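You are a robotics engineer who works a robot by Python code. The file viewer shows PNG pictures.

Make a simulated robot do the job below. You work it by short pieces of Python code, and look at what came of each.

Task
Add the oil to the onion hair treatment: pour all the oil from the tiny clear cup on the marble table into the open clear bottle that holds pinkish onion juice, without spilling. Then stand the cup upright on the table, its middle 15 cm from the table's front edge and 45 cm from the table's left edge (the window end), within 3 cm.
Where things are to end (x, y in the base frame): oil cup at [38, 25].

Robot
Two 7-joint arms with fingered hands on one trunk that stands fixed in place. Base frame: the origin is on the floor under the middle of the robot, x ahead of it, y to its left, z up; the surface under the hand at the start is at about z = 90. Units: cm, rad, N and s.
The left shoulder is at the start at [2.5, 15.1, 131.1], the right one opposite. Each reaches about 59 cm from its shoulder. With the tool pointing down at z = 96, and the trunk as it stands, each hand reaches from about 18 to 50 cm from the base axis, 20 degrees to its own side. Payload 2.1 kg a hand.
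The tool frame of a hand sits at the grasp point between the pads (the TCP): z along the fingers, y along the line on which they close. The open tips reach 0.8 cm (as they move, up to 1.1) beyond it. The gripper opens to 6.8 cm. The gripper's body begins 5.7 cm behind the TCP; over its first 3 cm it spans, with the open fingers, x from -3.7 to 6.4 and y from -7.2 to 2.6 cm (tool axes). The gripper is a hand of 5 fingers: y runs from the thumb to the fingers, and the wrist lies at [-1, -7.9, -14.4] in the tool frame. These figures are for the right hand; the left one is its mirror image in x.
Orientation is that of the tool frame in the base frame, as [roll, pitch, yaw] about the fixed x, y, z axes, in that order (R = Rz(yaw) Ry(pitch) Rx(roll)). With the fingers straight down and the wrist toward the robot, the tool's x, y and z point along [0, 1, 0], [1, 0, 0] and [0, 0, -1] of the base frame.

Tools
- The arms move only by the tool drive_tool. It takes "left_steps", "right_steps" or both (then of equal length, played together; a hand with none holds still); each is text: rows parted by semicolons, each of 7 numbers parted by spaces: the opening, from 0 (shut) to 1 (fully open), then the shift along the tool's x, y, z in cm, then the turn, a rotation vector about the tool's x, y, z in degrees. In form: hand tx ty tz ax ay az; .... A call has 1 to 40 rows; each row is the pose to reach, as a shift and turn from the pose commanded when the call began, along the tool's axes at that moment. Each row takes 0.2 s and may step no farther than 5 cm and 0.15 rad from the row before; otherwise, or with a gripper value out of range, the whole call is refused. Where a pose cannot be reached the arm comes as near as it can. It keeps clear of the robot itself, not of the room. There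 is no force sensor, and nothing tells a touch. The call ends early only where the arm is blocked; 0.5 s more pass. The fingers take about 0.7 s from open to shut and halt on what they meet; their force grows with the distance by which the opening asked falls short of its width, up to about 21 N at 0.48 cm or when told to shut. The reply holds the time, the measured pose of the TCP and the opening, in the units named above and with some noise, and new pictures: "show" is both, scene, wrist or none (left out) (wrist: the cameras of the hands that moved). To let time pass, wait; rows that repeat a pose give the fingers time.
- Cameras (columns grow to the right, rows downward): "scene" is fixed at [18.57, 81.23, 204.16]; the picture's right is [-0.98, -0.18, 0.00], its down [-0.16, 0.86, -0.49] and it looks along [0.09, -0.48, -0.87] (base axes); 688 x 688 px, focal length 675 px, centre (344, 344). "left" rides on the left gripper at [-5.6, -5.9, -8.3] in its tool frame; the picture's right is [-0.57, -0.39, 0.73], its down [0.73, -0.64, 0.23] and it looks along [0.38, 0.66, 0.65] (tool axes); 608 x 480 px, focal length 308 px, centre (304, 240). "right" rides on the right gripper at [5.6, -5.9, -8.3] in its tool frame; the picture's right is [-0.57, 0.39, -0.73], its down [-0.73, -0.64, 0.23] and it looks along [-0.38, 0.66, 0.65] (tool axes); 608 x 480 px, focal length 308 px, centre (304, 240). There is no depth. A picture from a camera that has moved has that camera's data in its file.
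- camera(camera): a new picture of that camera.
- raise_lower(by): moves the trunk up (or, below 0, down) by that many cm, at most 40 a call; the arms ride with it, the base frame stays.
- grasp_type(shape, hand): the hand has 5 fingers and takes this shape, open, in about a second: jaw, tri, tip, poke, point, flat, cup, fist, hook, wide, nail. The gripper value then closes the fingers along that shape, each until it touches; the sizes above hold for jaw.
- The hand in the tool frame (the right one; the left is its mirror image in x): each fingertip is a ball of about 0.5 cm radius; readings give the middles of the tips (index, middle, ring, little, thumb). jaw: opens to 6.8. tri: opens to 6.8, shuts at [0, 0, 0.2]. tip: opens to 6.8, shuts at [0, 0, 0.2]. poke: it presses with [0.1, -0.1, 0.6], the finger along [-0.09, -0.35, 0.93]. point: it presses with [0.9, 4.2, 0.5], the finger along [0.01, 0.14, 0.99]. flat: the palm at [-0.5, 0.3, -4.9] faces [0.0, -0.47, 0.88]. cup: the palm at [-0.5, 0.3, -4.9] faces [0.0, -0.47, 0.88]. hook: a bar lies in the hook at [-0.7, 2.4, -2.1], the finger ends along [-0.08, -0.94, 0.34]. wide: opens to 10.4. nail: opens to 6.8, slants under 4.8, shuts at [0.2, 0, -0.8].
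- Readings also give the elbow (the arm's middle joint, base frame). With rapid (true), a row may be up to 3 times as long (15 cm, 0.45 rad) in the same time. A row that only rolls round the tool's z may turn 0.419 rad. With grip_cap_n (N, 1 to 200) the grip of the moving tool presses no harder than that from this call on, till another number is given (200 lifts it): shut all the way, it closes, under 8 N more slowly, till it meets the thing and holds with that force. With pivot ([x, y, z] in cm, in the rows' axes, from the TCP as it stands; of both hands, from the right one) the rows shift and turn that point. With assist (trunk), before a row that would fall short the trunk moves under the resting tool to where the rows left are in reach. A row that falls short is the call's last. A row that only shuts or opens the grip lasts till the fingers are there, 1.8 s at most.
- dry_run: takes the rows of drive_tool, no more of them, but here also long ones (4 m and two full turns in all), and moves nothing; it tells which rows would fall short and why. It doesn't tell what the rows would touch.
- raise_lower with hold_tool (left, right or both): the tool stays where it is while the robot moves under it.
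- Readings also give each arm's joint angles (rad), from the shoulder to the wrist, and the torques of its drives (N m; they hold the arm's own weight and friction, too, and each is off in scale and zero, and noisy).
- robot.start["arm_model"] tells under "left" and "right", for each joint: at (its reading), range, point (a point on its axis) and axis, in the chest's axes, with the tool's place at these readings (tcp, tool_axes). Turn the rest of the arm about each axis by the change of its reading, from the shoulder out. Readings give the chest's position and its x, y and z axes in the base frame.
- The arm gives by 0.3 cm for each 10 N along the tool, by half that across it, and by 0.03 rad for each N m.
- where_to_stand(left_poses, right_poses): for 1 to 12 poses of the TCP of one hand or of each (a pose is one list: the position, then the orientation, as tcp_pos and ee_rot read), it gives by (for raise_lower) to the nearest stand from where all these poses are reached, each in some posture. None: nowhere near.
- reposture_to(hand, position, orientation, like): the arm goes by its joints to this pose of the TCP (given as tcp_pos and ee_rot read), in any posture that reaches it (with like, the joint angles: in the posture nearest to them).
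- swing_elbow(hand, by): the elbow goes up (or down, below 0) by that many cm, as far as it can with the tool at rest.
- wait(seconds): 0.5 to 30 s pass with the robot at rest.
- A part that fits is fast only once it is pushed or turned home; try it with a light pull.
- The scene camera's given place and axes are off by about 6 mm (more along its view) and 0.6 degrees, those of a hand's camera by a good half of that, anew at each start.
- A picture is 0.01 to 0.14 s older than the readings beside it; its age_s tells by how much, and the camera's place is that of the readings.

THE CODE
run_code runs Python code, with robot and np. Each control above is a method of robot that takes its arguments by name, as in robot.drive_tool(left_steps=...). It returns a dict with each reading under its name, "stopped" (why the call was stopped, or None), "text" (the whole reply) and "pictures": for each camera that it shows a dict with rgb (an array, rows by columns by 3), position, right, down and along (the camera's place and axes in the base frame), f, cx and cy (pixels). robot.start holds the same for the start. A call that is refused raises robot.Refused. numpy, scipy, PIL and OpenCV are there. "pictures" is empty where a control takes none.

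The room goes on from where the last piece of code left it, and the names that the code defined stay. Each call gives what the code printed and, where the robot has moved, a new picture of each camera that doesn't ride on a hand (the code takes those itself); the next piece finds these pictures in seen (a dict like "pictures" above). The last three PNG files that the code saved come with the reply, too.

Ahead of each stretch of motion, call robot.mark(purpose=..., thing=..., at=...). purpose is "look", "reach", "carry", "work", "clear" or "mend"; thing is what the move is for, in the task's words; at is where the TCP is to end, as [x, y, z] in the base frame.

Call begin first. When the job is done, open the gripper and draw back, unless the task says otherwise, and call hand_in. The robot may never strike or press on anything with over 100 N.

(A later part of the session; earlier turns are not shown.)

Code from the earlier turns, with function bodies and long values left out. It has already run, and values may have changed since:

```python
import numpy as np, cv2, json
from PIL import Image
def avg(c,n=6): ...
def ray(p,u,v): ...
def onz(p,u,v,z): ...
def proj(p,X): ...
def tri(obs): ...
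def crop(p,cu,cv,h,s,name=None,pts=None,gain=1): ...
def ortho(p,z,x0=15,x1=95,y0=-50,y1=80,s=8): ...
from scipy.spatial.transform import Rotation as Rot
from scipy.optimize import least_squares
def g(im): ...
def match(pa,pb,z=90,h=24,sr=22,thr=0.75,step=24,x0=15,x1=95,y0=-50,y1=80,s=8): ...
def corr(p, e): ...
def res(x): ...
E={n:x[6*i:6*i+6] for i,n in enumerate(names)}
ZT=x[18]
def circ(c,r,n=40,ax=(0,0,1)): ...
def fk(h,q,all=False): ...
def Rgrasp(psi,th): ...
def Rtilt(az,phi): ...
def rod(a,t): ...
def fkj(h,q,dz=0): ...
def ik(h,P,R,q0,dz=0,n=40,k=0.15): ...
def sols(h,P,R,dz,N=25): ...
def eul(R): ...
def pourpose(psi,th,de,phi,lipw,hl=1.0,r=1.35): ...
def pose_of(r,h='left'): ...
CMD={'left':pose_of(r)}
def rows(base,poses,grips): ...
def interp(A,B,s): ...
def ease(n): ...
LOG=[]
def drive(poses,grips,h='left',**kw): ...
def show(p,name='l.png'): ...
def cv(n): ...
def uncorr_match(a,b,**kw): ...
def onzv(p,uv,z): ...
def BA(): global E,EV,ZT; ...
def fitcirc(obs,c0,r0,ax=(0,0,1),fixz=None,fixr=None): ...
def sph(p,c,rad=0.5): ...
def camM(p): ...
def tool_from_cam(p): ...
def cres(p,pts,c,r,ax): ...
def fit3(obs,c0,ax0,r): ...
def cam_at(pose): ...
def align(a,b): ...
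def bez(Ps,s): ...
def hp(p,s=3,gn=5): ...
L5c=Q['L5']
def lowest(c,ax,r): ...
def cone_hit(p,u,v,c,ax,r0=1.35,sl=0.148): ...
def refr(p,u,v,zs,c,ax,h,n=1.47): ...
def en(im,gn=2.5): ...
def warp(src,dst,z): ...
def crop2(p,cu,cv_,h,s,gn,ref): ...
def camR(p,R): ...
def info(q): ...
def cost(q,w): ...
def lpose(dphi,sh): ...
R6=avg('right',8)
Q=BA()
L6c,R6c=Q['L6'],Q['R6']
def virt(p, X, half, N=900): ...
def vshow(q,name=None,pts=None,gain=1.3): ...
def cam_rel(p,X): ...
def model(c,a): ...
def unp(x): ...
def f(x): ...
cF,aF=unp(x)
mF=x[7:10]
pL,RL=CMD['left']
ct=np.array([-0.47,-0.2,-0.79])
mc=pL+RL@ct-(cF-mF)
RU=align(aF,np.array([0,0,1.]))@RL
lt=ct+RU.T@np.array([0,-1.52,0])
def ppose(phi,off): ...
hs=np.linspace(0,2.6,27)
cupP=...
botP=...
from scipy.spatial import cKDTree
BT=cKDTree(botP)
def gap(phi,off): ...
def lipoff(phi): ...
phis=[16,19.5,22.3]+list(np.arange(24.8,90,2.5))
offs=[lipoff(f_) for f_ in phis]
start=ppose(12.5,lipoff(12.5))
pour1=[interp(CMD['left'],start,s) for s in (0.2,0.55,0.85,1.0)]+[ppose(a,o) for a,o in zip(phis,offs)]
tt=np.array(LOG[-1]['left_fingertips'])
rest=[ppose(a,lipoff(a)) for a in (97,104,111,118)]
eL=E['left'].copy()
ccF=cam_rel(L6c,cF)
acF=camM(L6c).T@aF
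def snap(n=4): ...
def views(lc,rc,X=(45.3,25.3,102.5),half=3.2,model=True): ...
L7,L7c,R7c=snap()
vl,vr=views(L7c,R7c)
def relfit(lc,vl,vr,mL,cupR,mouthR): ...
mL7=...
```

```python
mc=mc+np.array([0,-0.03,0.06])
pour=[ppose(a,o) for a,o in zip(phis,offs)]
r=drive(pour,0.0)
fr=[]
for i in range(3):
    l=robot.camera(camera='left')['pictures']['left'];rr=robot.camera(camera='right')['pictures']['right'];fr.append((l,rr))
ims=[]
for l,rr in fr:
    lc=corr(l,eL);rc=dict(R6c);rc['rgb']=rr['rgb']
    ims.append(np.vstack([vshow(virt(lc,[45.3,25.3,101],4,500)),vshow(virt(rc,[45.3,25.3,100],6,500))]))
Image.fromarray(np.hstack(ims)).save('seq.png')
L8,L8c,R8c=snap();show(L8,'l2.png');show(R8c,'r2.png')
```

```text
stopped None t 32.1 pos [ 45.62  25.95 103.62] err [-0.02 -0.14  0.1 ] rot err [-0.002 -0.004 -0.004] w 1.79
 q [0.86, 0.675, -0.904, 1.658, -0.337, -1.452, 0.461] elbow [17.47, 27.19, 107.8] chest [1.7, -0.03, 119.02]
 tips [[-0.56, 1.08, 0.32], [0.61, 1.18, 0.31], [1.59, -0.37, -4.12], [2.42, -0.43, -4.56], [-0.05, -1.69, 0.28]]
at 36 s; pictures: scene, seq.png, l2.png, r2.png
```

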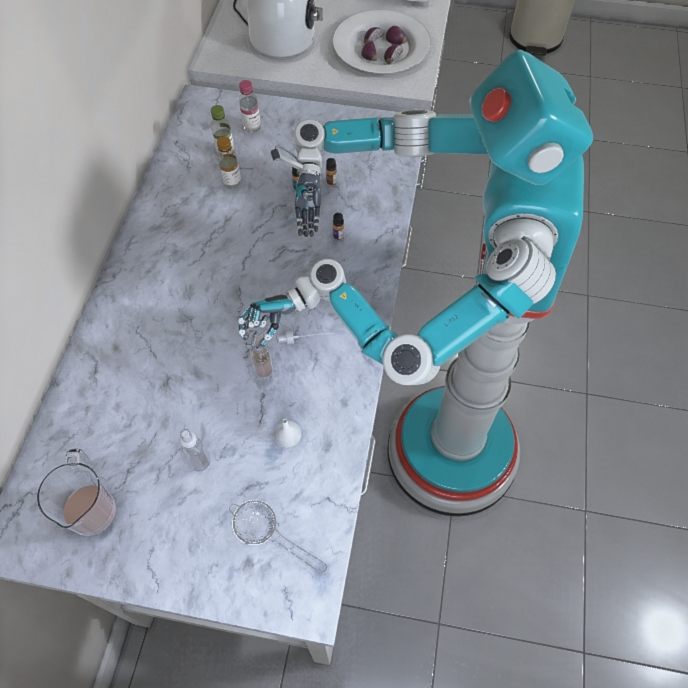

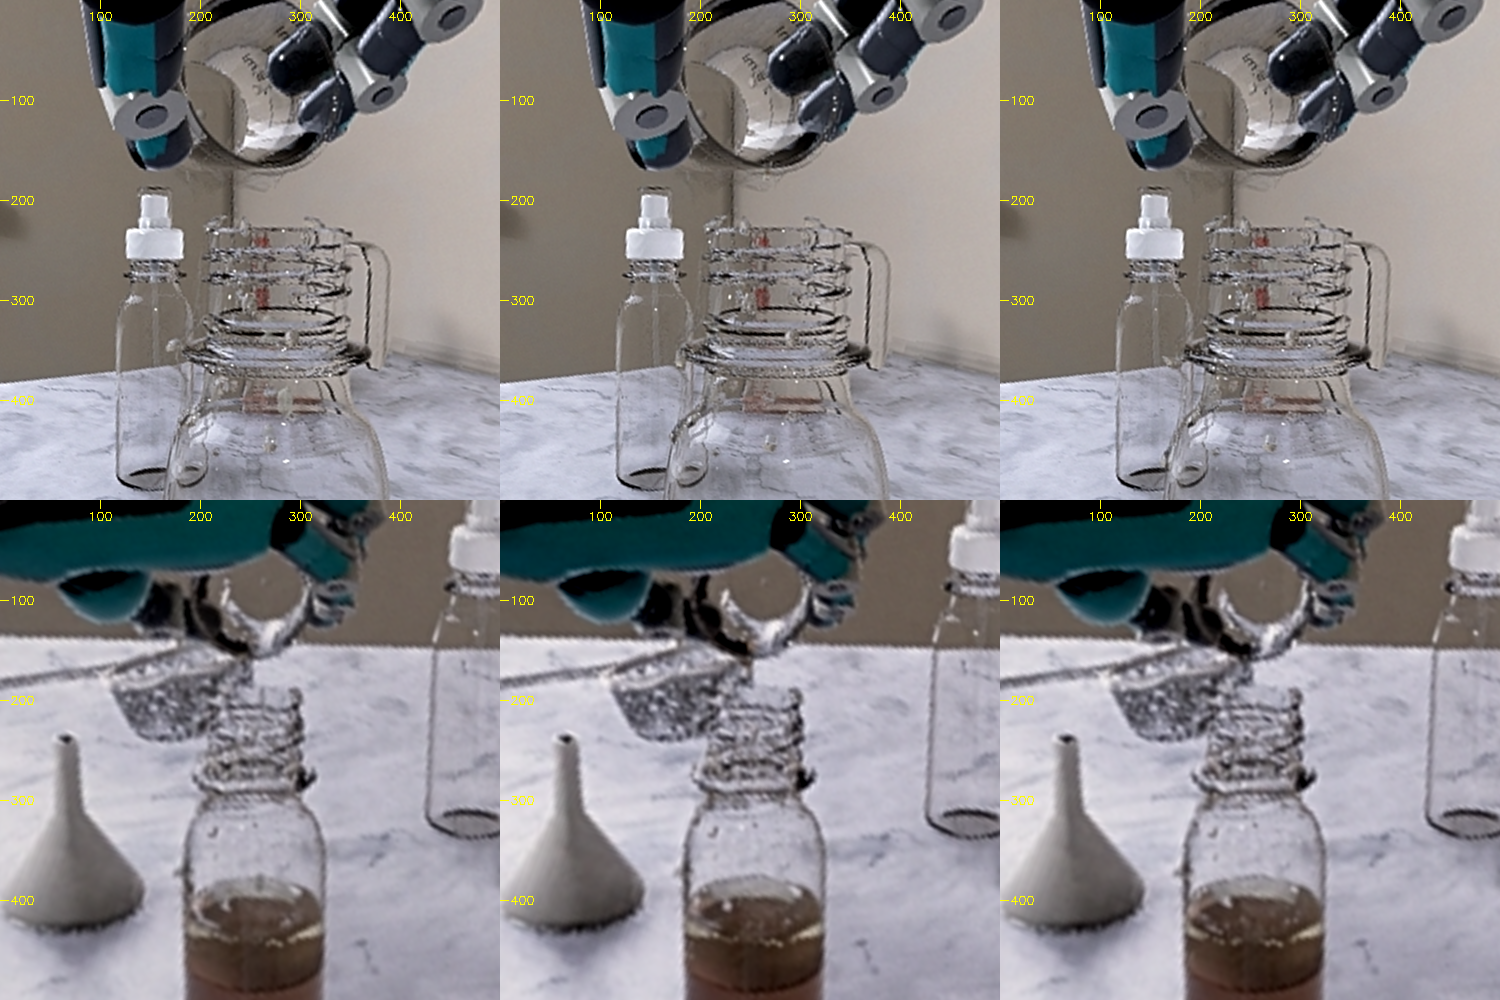

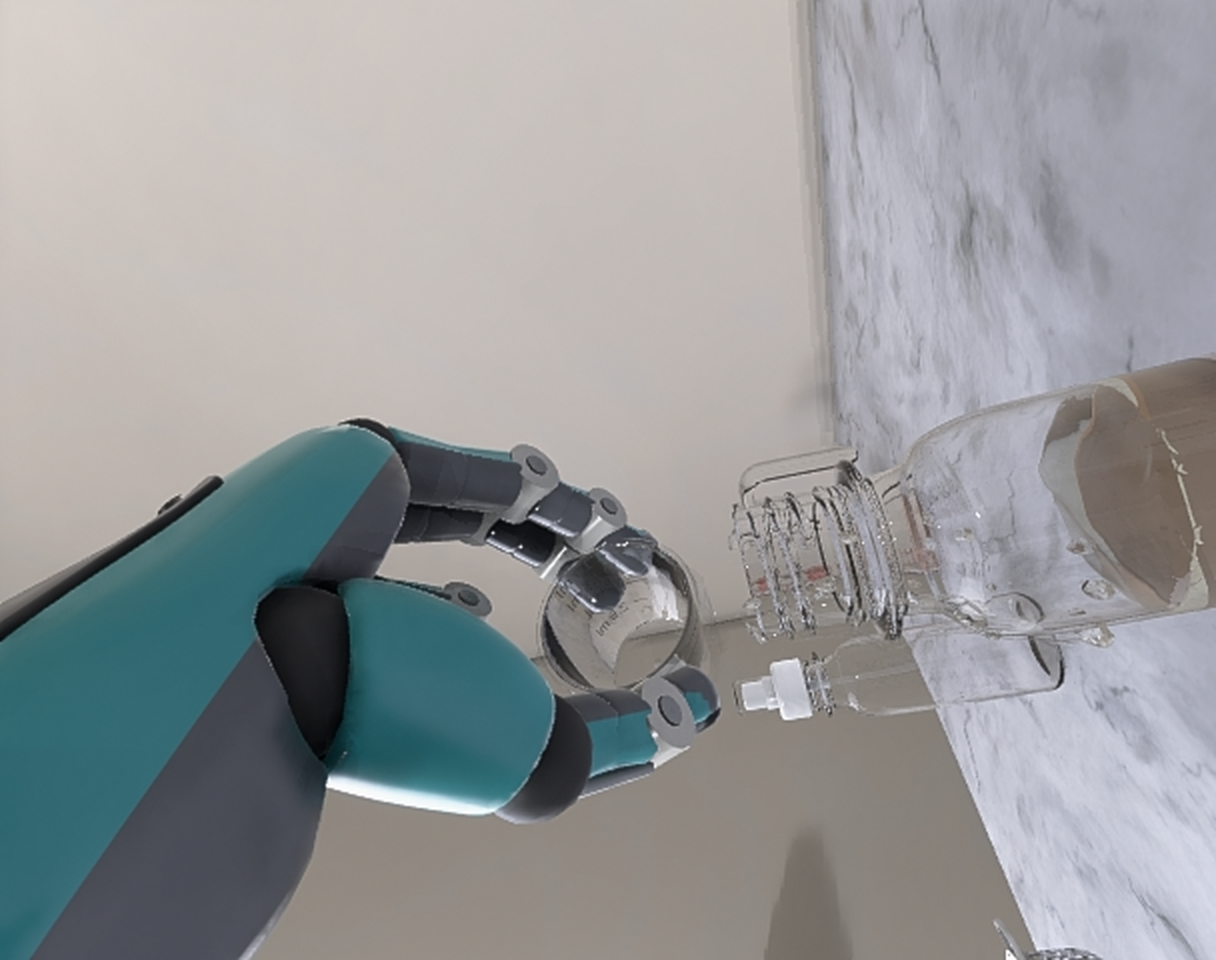

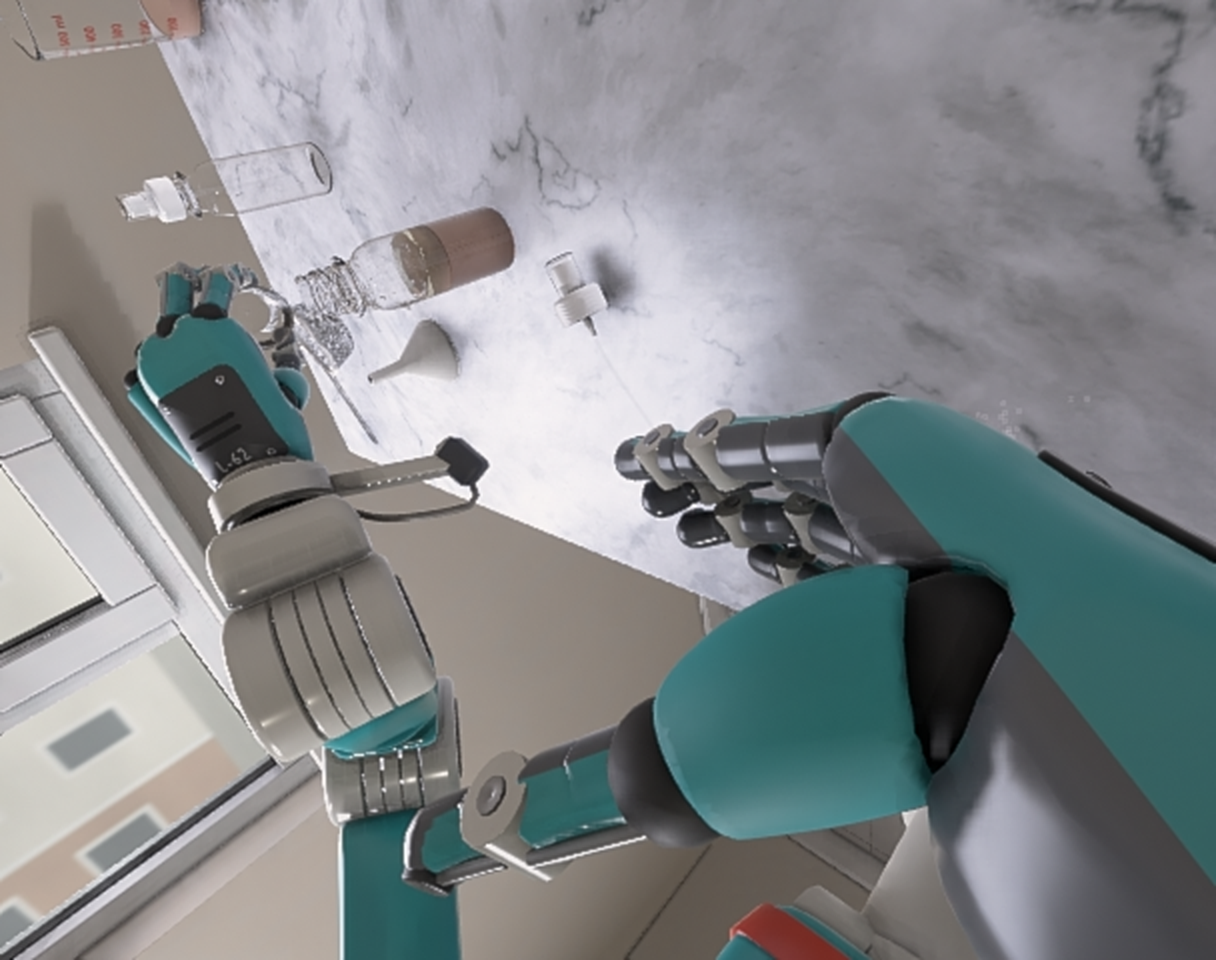

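```python
L8,L8c,R8c=snap(6);vl,vr=views(L8c,R8c,X=(45.3,25.2,102.3),half=3.0)
Image.fromarray(np.hstack([vshow(virt(R6c,[45.3,25.2,95],7,700)),vshow(virt(R8c,[45.3,25.2,95],7,700))])).save('r2.png')
```

```text
lip-mouth by pose [0.32 0.33 0.58] tilt 89.8
at 36 s; pictures: l.png, r.png, r2.png
```

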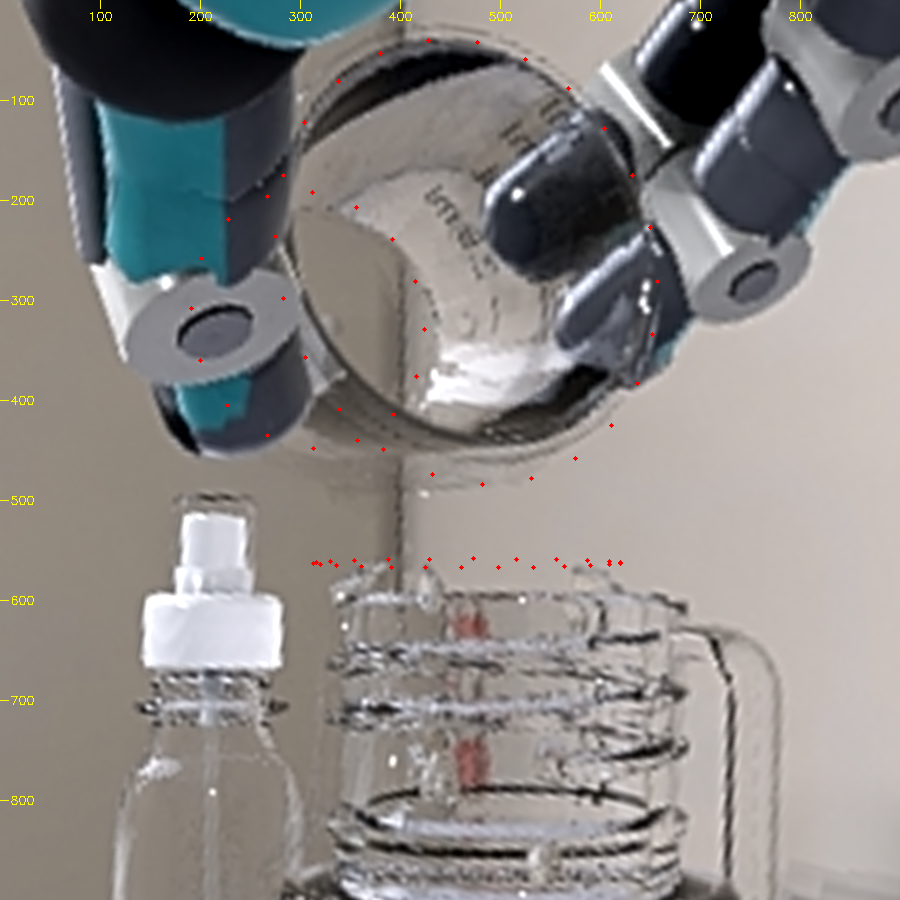

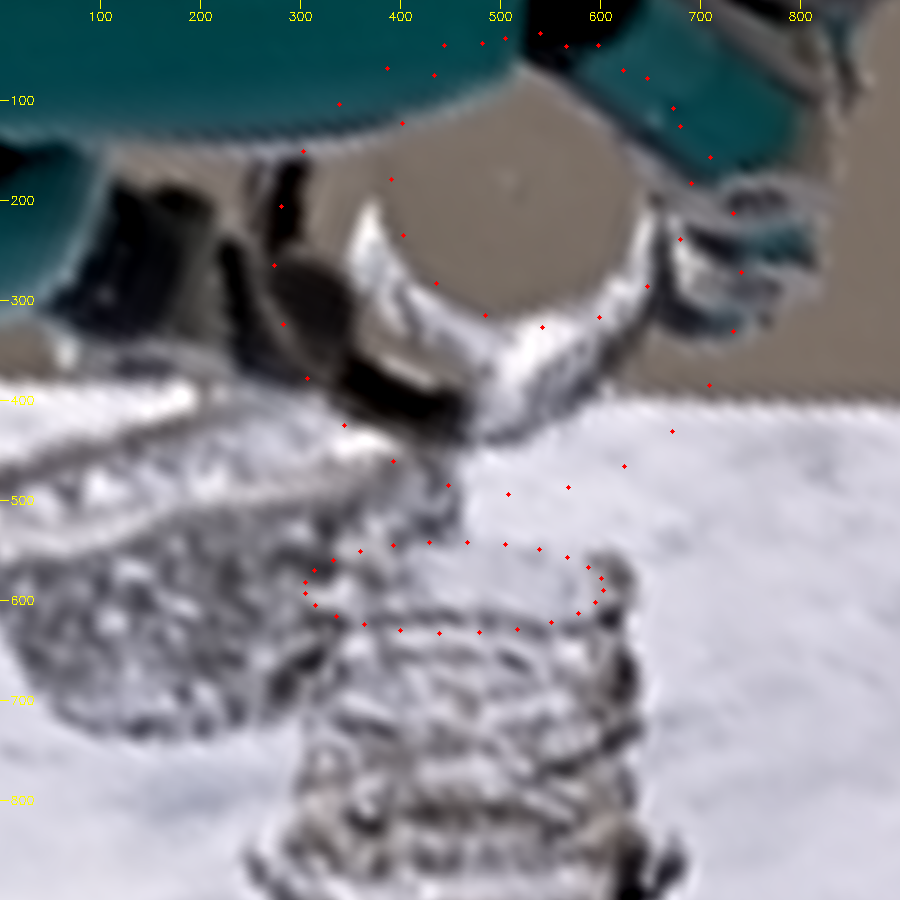

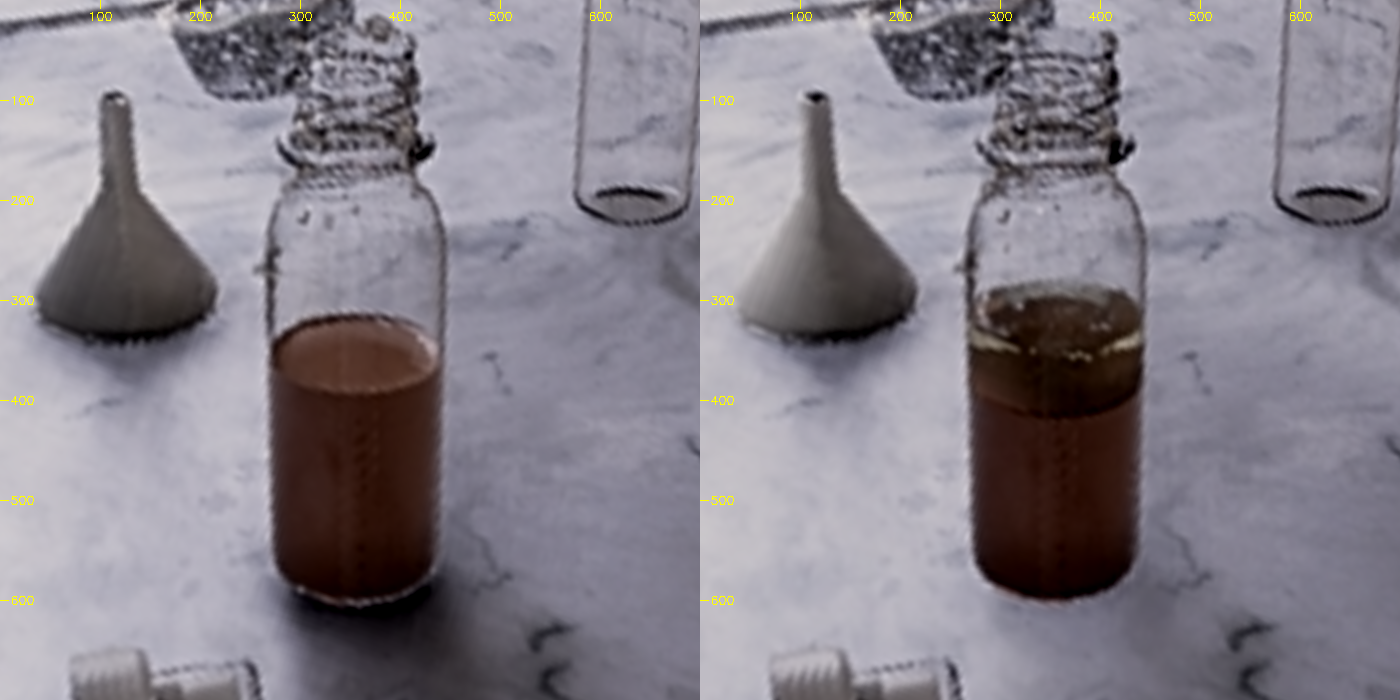

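```python
adj=np.array([0,-0.35,-0.3])
dr=[ppose(a,lipoff(a)+adj*k) for a,k in ((94,0.6),(100,1),(106,1),(112,1),(116,1))]
r=drive(dr+[dr[-1]]*5,0.0)
L9,L9c,R9c=snap(4);vl,vr=views(L9c,R9c,X=(45.3,25.2,102.3),half=3.0,model=False)
```

```text
stopped None t 38.4 pos [ 45.64  24.57 103.55] err [ 0.   -0.26  0.09] rot err [-0.005 -0.003 -0.005] w 1.75
 q [0.892, 0.595, -1.145, 1.497, -0.675, -1.501, 0.377] elbow [18.36, 25.45, 106.93] chest [1.71, -0.05, 119.02]
 tips [[-0.56, 1.08, 0.32], [0.61, 1.18, 0.31], [1.59, -0.37, -4.12], [2.42, -0.43, -4.56], [-0.08, -1.75, 0.27]]
lip-mouth by pose [ 0.29 -0.2   0.35] tilt 115.7
at 39 s; pictures: scene, l.png, r.png
```

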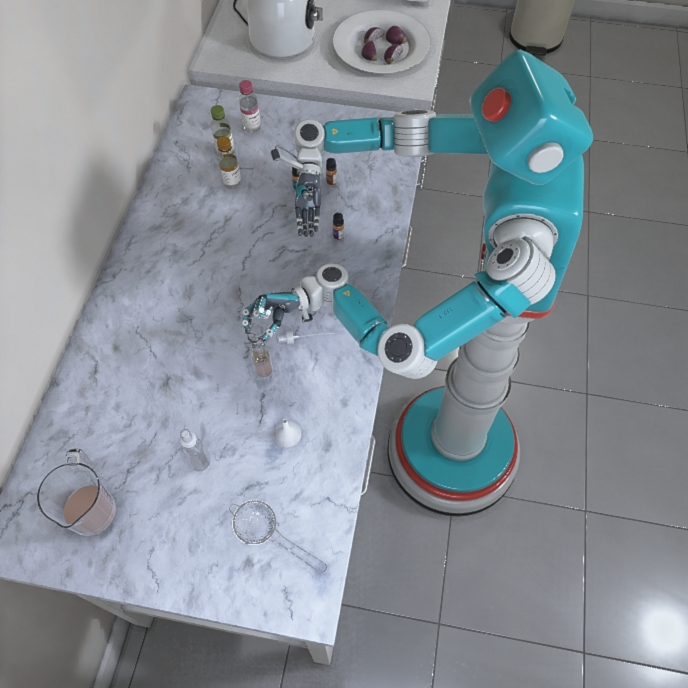

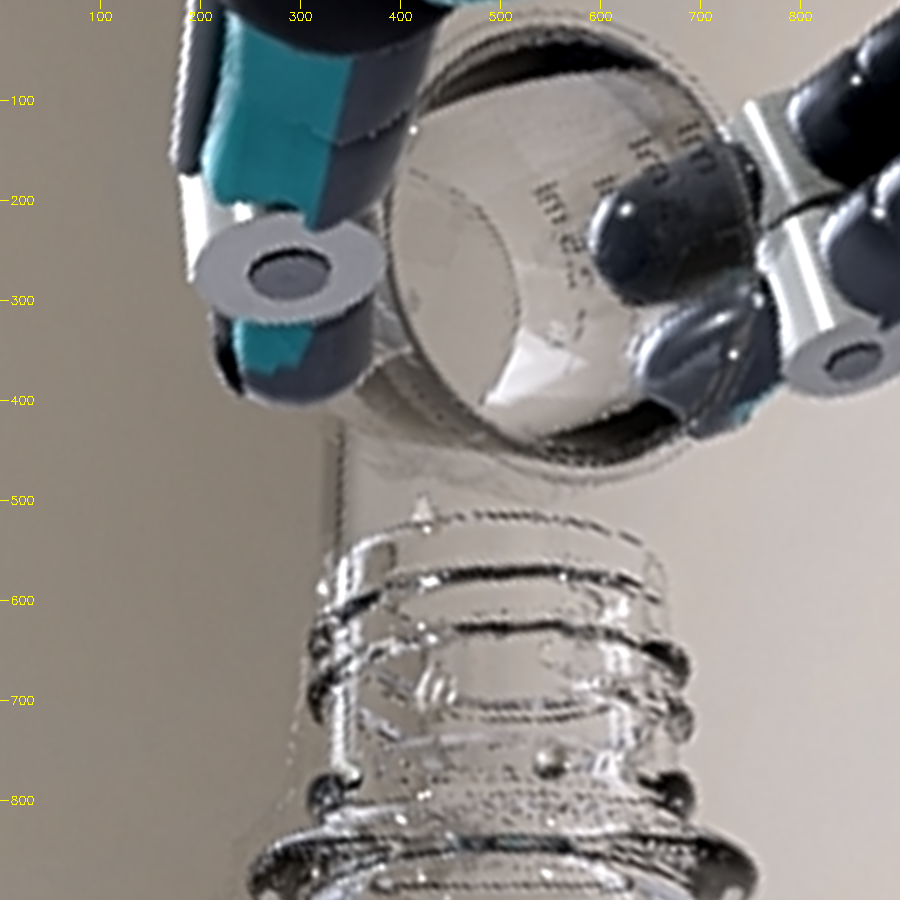

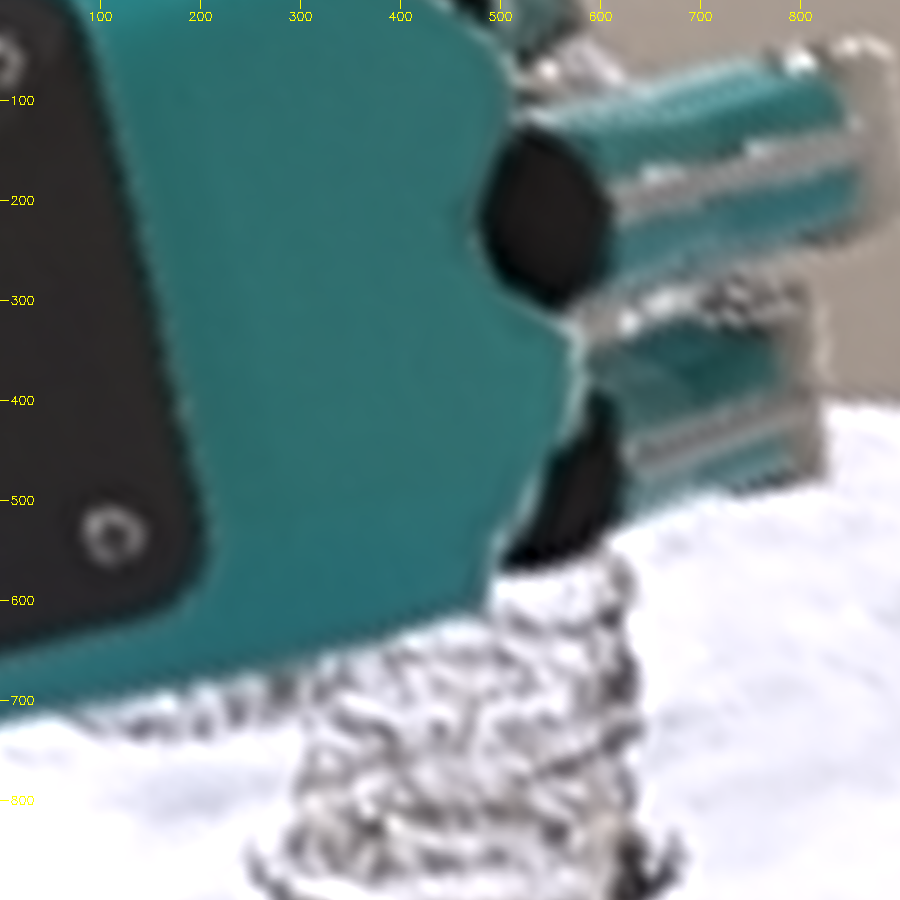

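```python
ring9=[(388,235),(398,160),(425,100),(480,50),(555,28),(620,42),(680,80),(720,135),(748,220),(750,290),(735,355),(700,415),(650,452),(590,464),(530,450),(470,410),(420,345),(396,285)]
c0=L9c['position']+camM(L9c)@ccF;a0=camM(L9c)@acF
c9,a9,f9=fit3([(vl,ring9)],c0,a0,1.43)
print((c9-c0).round(2),a0.round(3),a9.round(3),np.degrees(np.arccos(a0@a9)).round(1),f9.round(0))
t9,R9=tool_from_cam(L9);print((R9.T@(c9-t9)).round(2),(R9.T@a9).round(3))
vshow(vl,'l.png',np.vstack([circ(c9,1.43,30,a9),circ(c9-2.55*a9,1.0,30,a9)]))
```

```text
[-0.02 -0.09  0.13] [-0.01  -0.901 -0.433] [-0.031 -0.937 -0.347] 5.5 [ 2.  0. -0. -2. -0.  0.  3.  2. -1. -2. -2.  1.  1.  0. -2. -2. -1.  1.]
[-0.2   0.12 -0.59] [-0.483  0.071 -0.873]
at 39 s; pictures: l.png
```

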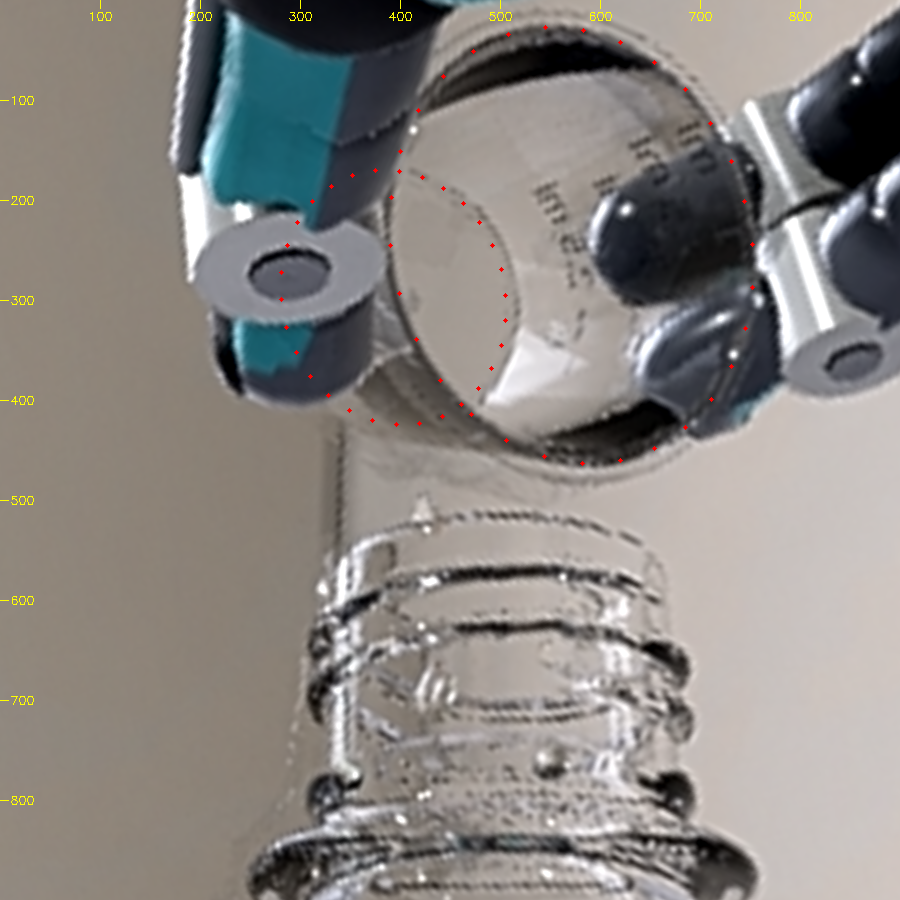

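```python
at2=np.array([-0.49,0.07,-0.869]);at2/=np.linalg.norm(at2);ct2=np.array([-0.33,-0.12,-0.8])
RU2=align(RU@at2,np.array([0,0,1.]))@RU
RF=Rot.from_euler('z',20,degrees=True).as_matrix()@RU2
PF=np.array([38,25,92.68])-RF@ct2;print('final',PF.round(2),RF.round(2))
from scipy.interpolate import PchipInterpolator
A=CMD['left'];cA=A[0]+A[1]@ct2
# rim-centre path by row, and the turn
kt=[0,4,8,12,16,19,23,27]
kp=np.array([cA,mc+[0,0.3,2.5],mc+[0,1.0,3.2],mc+[-1.2,1.2,4.1],[40.2,25.6,105.2],[38.3,25.1,102.0],[38,25,95.5],[38,25,92.68]])
cp=PchipInterpolator(kt,kp);phi_=PchipInterpolator([0,2,12,16,27],[1,0.91,0.17,0,0]);yw=PchipInterpolator([0,9,19,27],[0,0,1,1])
back=[]
for i in range(1,28):
    R=Rot.from_euler('z',20*float(yw(i)),degrees=True).as_matrix()@interp((PF,RU2),A,float(phi_(i)))[1]
    back.append((cp(i)-R@ct2,R))
steps=[(np.linalg.norm(b[0]-a[0]),Rot.from_matrix(b[1]@a[1].T).magnitude()) for a,b in zip([A]+back,back)];print(np.max(steps,0))
body=np.vstack([botP]+[circ([0,0,-z],1.8,24) for z in np.arange(3,11.5,0.5)]);BT2=cKDTree(body+mc)
handP=np.vstack([np.array(LOG[-1]['left_fingertips']),[[-0.6,2.6,-0.6],[-0.6,3.8,-2.2],[0.6,3.9,-2.2],[0.6,2.6,-0.6],[1.8,2.5,-1.5],[2.9,2.3,-2.5],[0,-3,-1.2],[0,-3.5,-4]]])
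cupT=(cupP@align(np.array([0,0,1.]),at2).T)+ct2
print('hand',[round(BT2.query(P+handP@R.T)[0].min(),1) for P,R in back]);print('cup',[round(BT2.query(P+cupT@R.T)[0].min(),1) for P,R in back])
print('lowest hand point',(PF+handP@RF.T)[:,2].min().round(2))
print(robot.dry_run(left_steps=rows(CMD['left'],back,0.0))['text'])
```

```text
final [38.21 25.03 91.83] [[-0.53  0.77  0.36]
 [ 0.69  0.64 -0.34]
 [-0.49  0.07 -0.87]]
[1.85004446 0.16346595]
hand [np.float64(1.5), np.float64(1.7), np.float64(1.8), np.float64(1.9), np.float64(1.9), np.float64(1.9), np.float64(2.0), np.float64(2.0), np.float64(2.2), np.float64(2.5), np.float64(2.9), np.float64(3.1), np.float64(3.2), np.float64(3.3), np.float64(3.6), np.float64(4.0), np.float64(4.1), np.float64(4.1), np.float64(3.9), np.float64(3.8), np.float64(3.4), np.float64(3.4), np.float64(3.5), np.float64(3.5), np.float64(3.5), np.float64(3.5), np.float64(3.5)]
cup [np.float64(0.6), np.float64(0.8), np.float64(0.9), np.float64(1.1), np.float64(1.2), np.float64(1.3), np.float64(1.3), np.float64(1.3), np.float64(1.2), np.float64(1.2), np.float64(1.3), np.float64(1.4), np.float64(1.4), np.float64(1.8), np.float64(2.5), np.float64(3.2), np.float64(3.8), np.float64(4.3), np.float64(4.3), np.float64(4.2), np.float64(3.9), np.float64(4.0), np.float64(4.0), np.float64(4.0), np.float64(4.0), np.float64(4.0), np.float64(4.0)]
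lowest hand point 91.35
every row is in reach
left fingertips at the last pose, as now bent (base frame): [[39.5, 25.0, 92.0], [38.9, 25.9, 91.4], [35.6, 27.1, 94.6], [35.0, 27.8, 94.6], [37.0, 23.6, 91.6]]
at 39 s; pictures: scene
```

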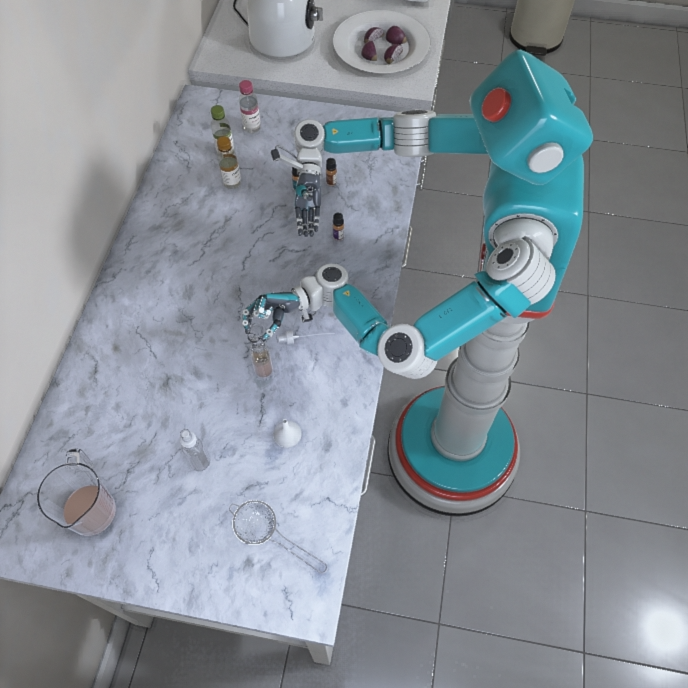

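```python
back=[]
for t in np.linspace(0,27,32)[1:]:
    R=Rot.from_euler('z',20*float(yw(t)),degrees=True).as_matrix()@interp((PF,RU2),A,float(phi_(t)))[1]
    back.append((cp(t)-R@ct2,R))
steps=[(np.linalg.norm(b[0]-a[0]),Rot.from_matrix(b[1]@a[1].T).magnitude()) for a,b in zip([A]+back,back)];print(np.max(steps,0))
robot.mark(purpose='carry',thing='oil cup to its place on the table',at=list(PF))
r=drive(back,0.0)
L10=avg('left',5);R10=avg('right',5);L10c=corr(L10,eL);R10c=dict(R6c);R10c['rgb']=R10['rgb']
show(L10)
pts=np.vstack([circ([38,25,92.65],1.5,20),circ([38,25,90.05],1.07,16)])
vshow(virt(R10c,[38,25,92],4),'r.png',pts)
```

```text
[1.61130041 0.14247911]
stopped None t 45.8 pos [38.03 24.79 91.78] err [-0.18 -0.24 -0.05] rot err [ 0.001 -0.004 -0.002] w 1.72
 q [0.063, 0.667, -0.075, 1.845, 0.326, -0.946, 1.162] elbow [5.91, 28.36, 101.88] chest [1.72, 0.19, 119.16]
 tips [[-0.56, 1.08, 0.32], [0.61, 1.34, 0.33], [1.59, -0.37, -4.12], [2.42, -0.43, -4.56], [-0.08, -1.75, 0.27]]
at 46 s; pictures: scene, l.png, r.png
```

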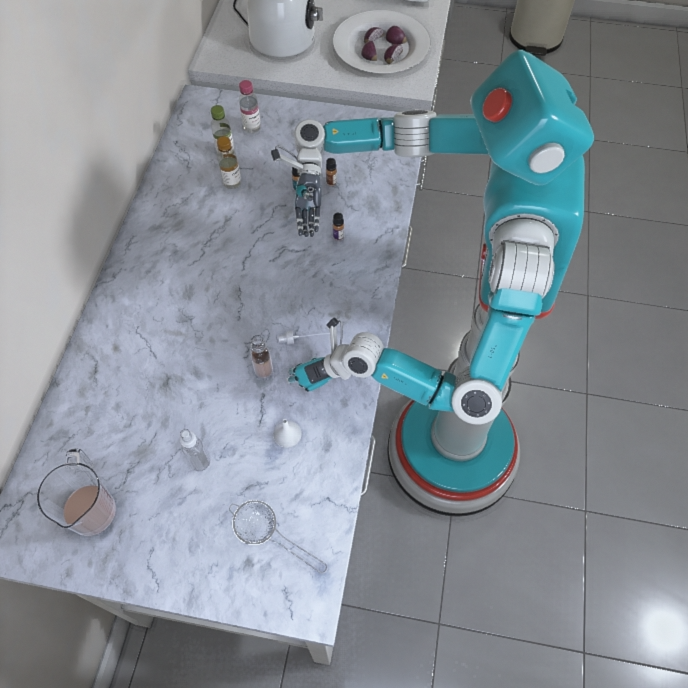

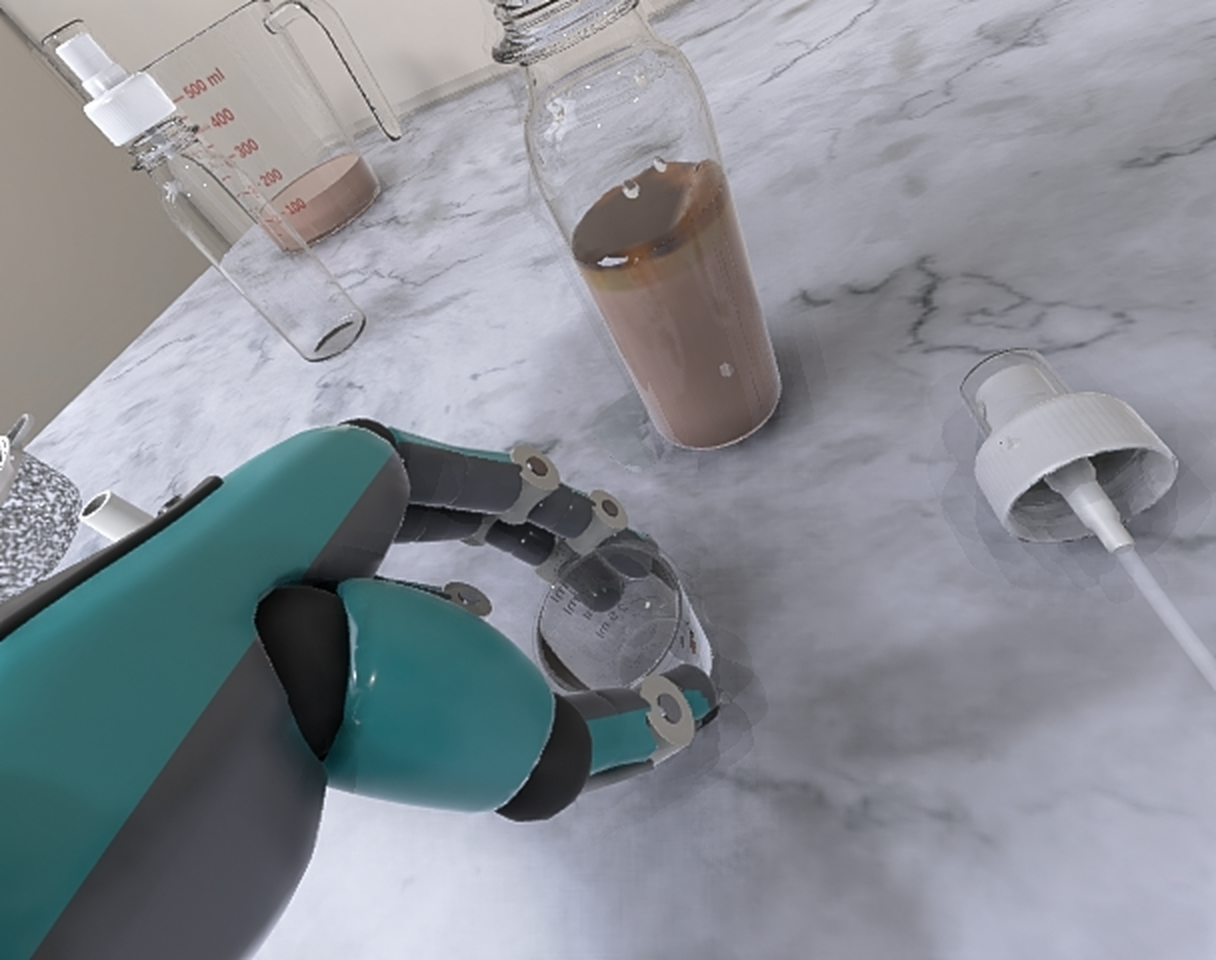

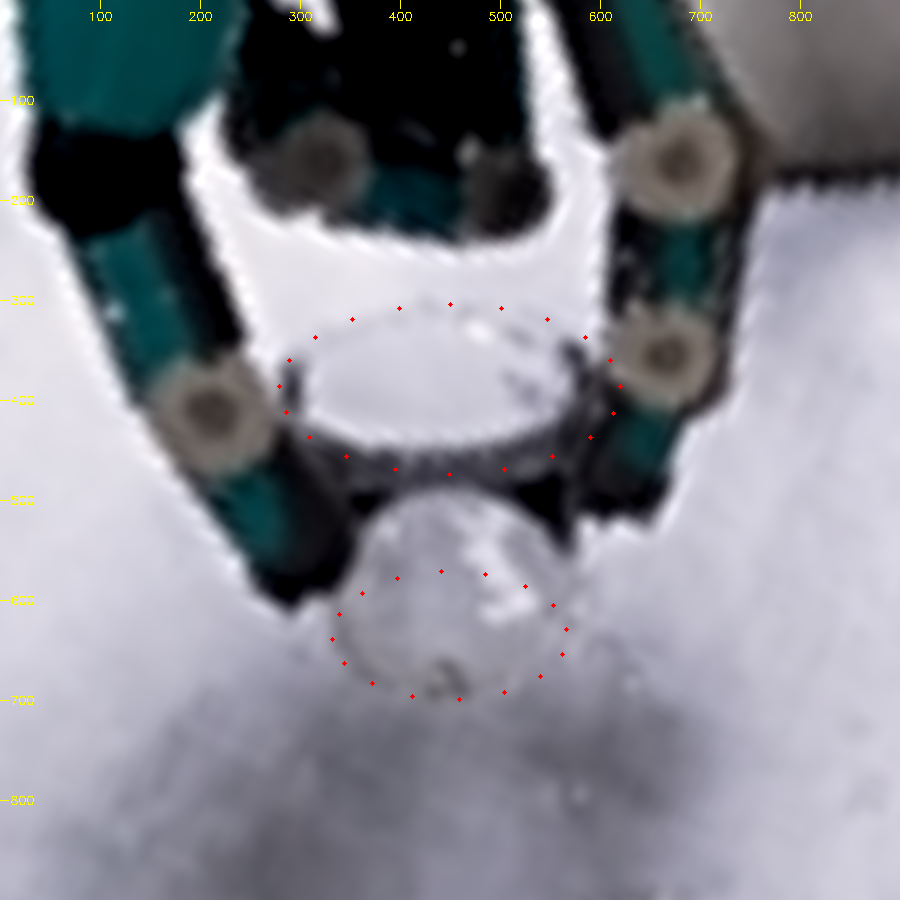

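```python
PE=PF-16*RF[:,2]
robot.mark(purpose='clear',thing='oil cup',at=list(PE))
ds=[0,0,0,0.6,2,4.2,7,10,12.8,15,16];gs=[0.4,0.55,0.65,0.7,0.75,0.85,0.95,1,1,1,1]
r=drive([(PF-d_*RF[:,2],RF) for d_ in ds],gs)
L11=avg('left',6);R11=avg('right',6);S3=avg('scene',8);L11c=corr(L11,eL);R11c=dict(R6c);R11c['rgb']=R11['rgb'];S3c=corr(S3,E['scene'])
show(L11)
vshow(virt(R11c,[41.5,25,94.5],8),'r.png',pts)
Image.fromarray(np.hstack([en(ortho(Q['S0'],ZT,32,54,12,40,25),1.8),en(ortho(S3c,ZT,32,54,12,40,25),1.8)])).save('s.png')
```

```text
stopped None t 49.8 pos [ 32.37  30.23 105.76] err [-0.08 -0.24  0.03] rot err [-0.001 -0.004 -0.003] w 6.84
 q [-0.222, 0.993, 0.583, 2.229, 0.876, -1.295, 1.119] elbow [2.24, 34.06, 107.99] chest [1.7, 0.24, 119.15]
 tips [[-0.49, 3.67, 0.37], [0.62, 3.8, 0.26], [1.64, -0.47, -3.69], [2.46, -0.49, -4.08], [-0.02, -3.87, 0.1]]
at 50 s; pictures: scene, l.png, r.png, s.png
```

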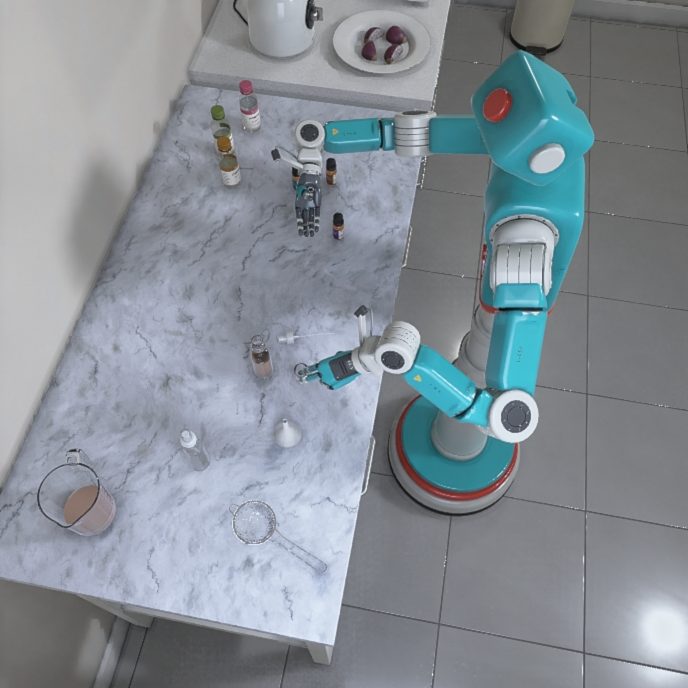

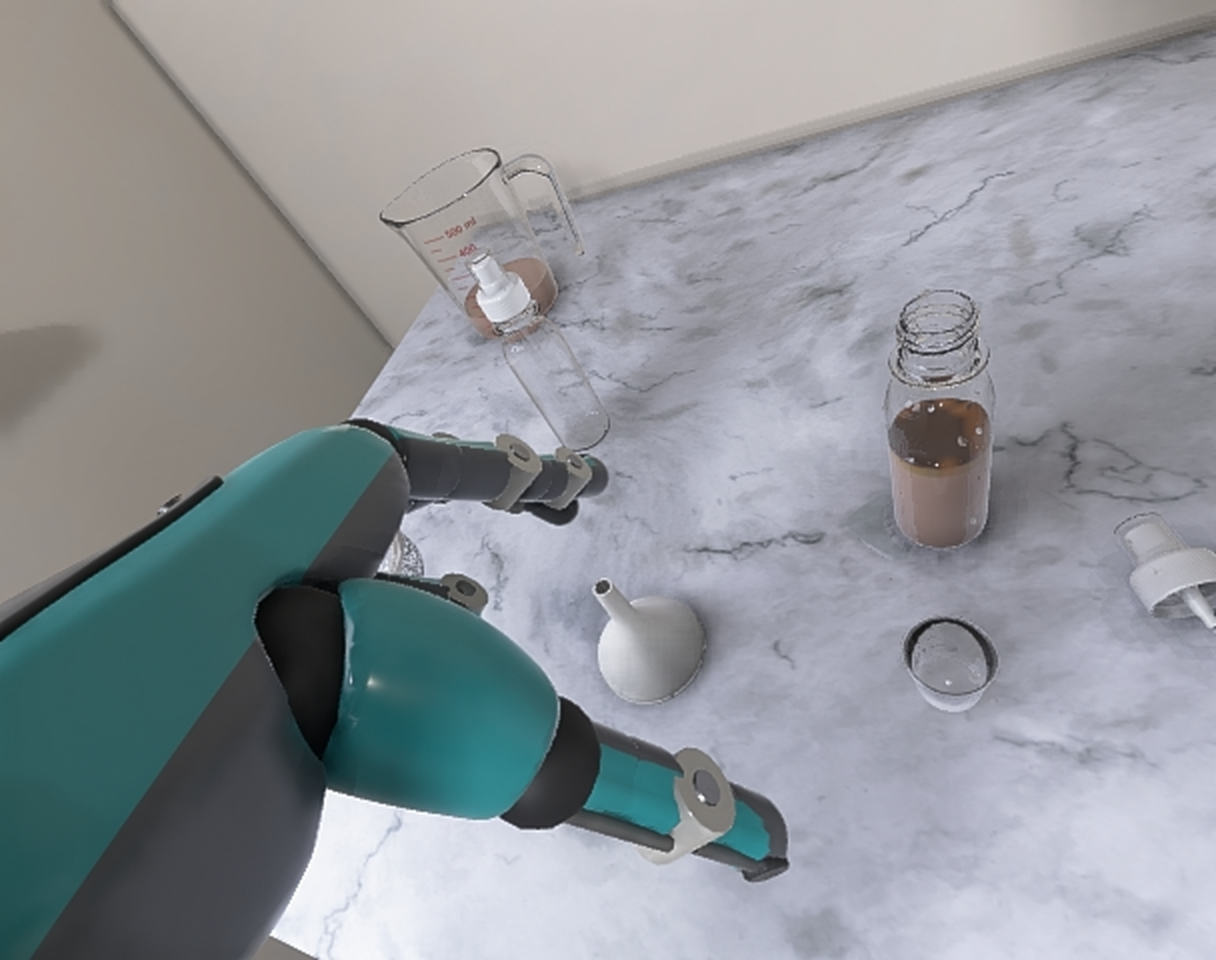

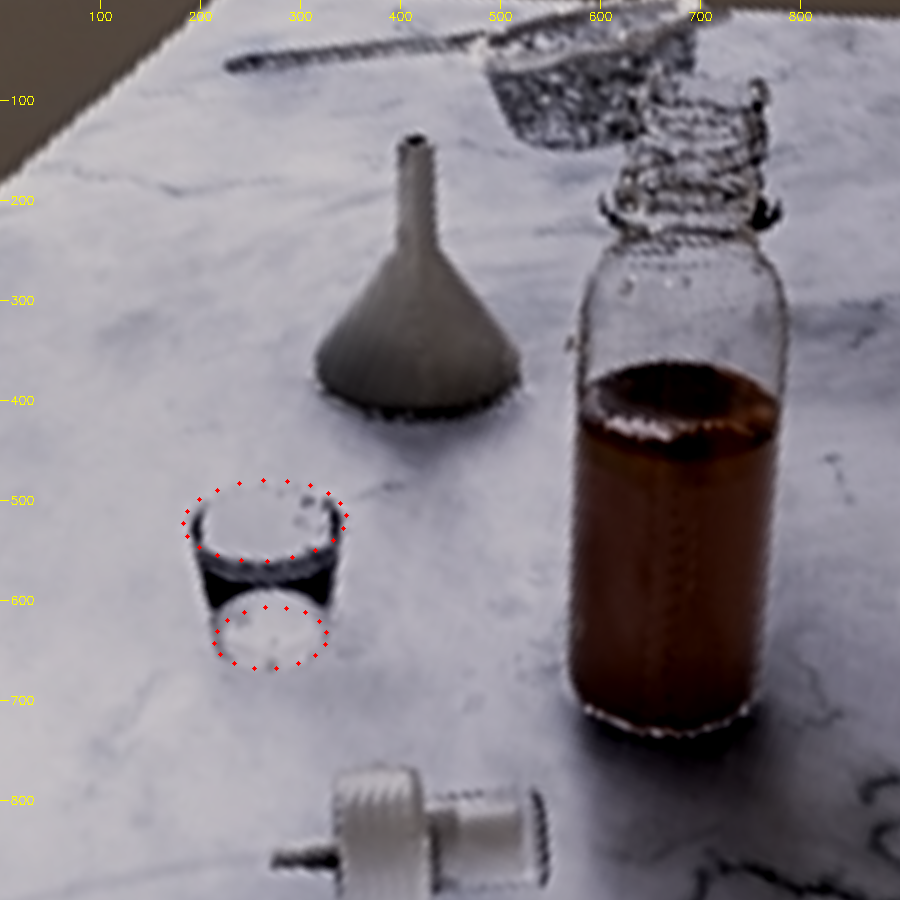

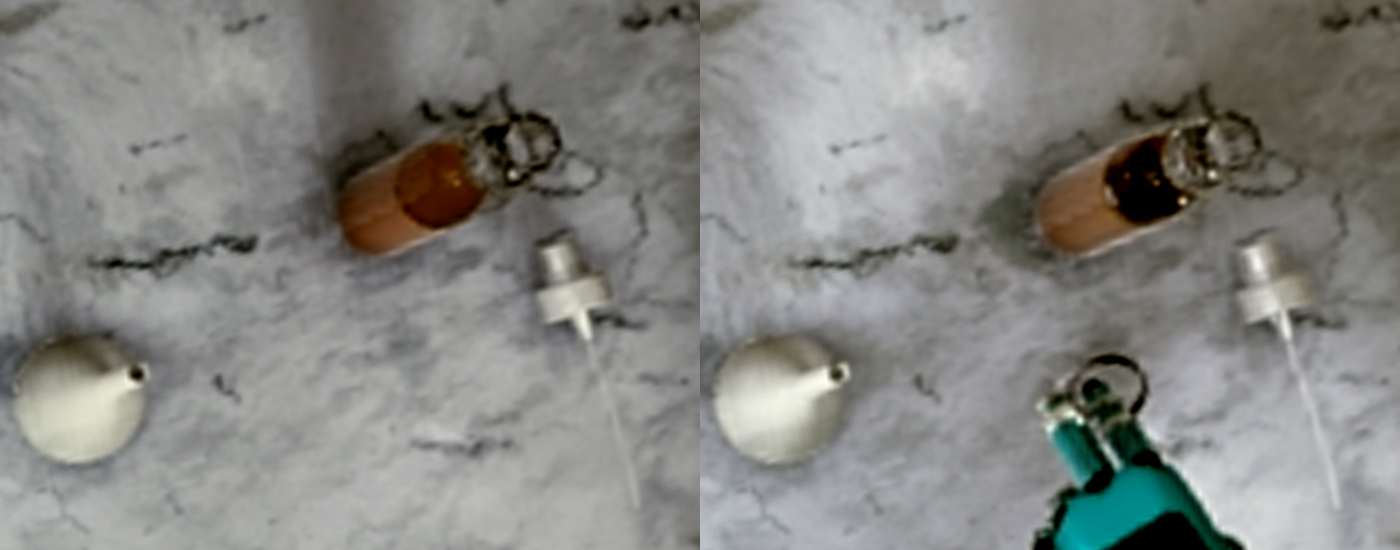

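```python
print('cup',onz(L11c,951/2,656/2,92.65).round(1))
print('level',onz(L11c,941/2,434/2,95.7).round(1))
Image.fromarray(np.hstack([en(ortho(p,ZT,41,50,22,32,55),2.5) for p in (L5c,corr(L10,eL),L11c)])).save('s.png')
```

```text
cup [37.9 24.8 92.6]
level [45.4 24.9 95.7]
at 50 s; pictures: s.png
```

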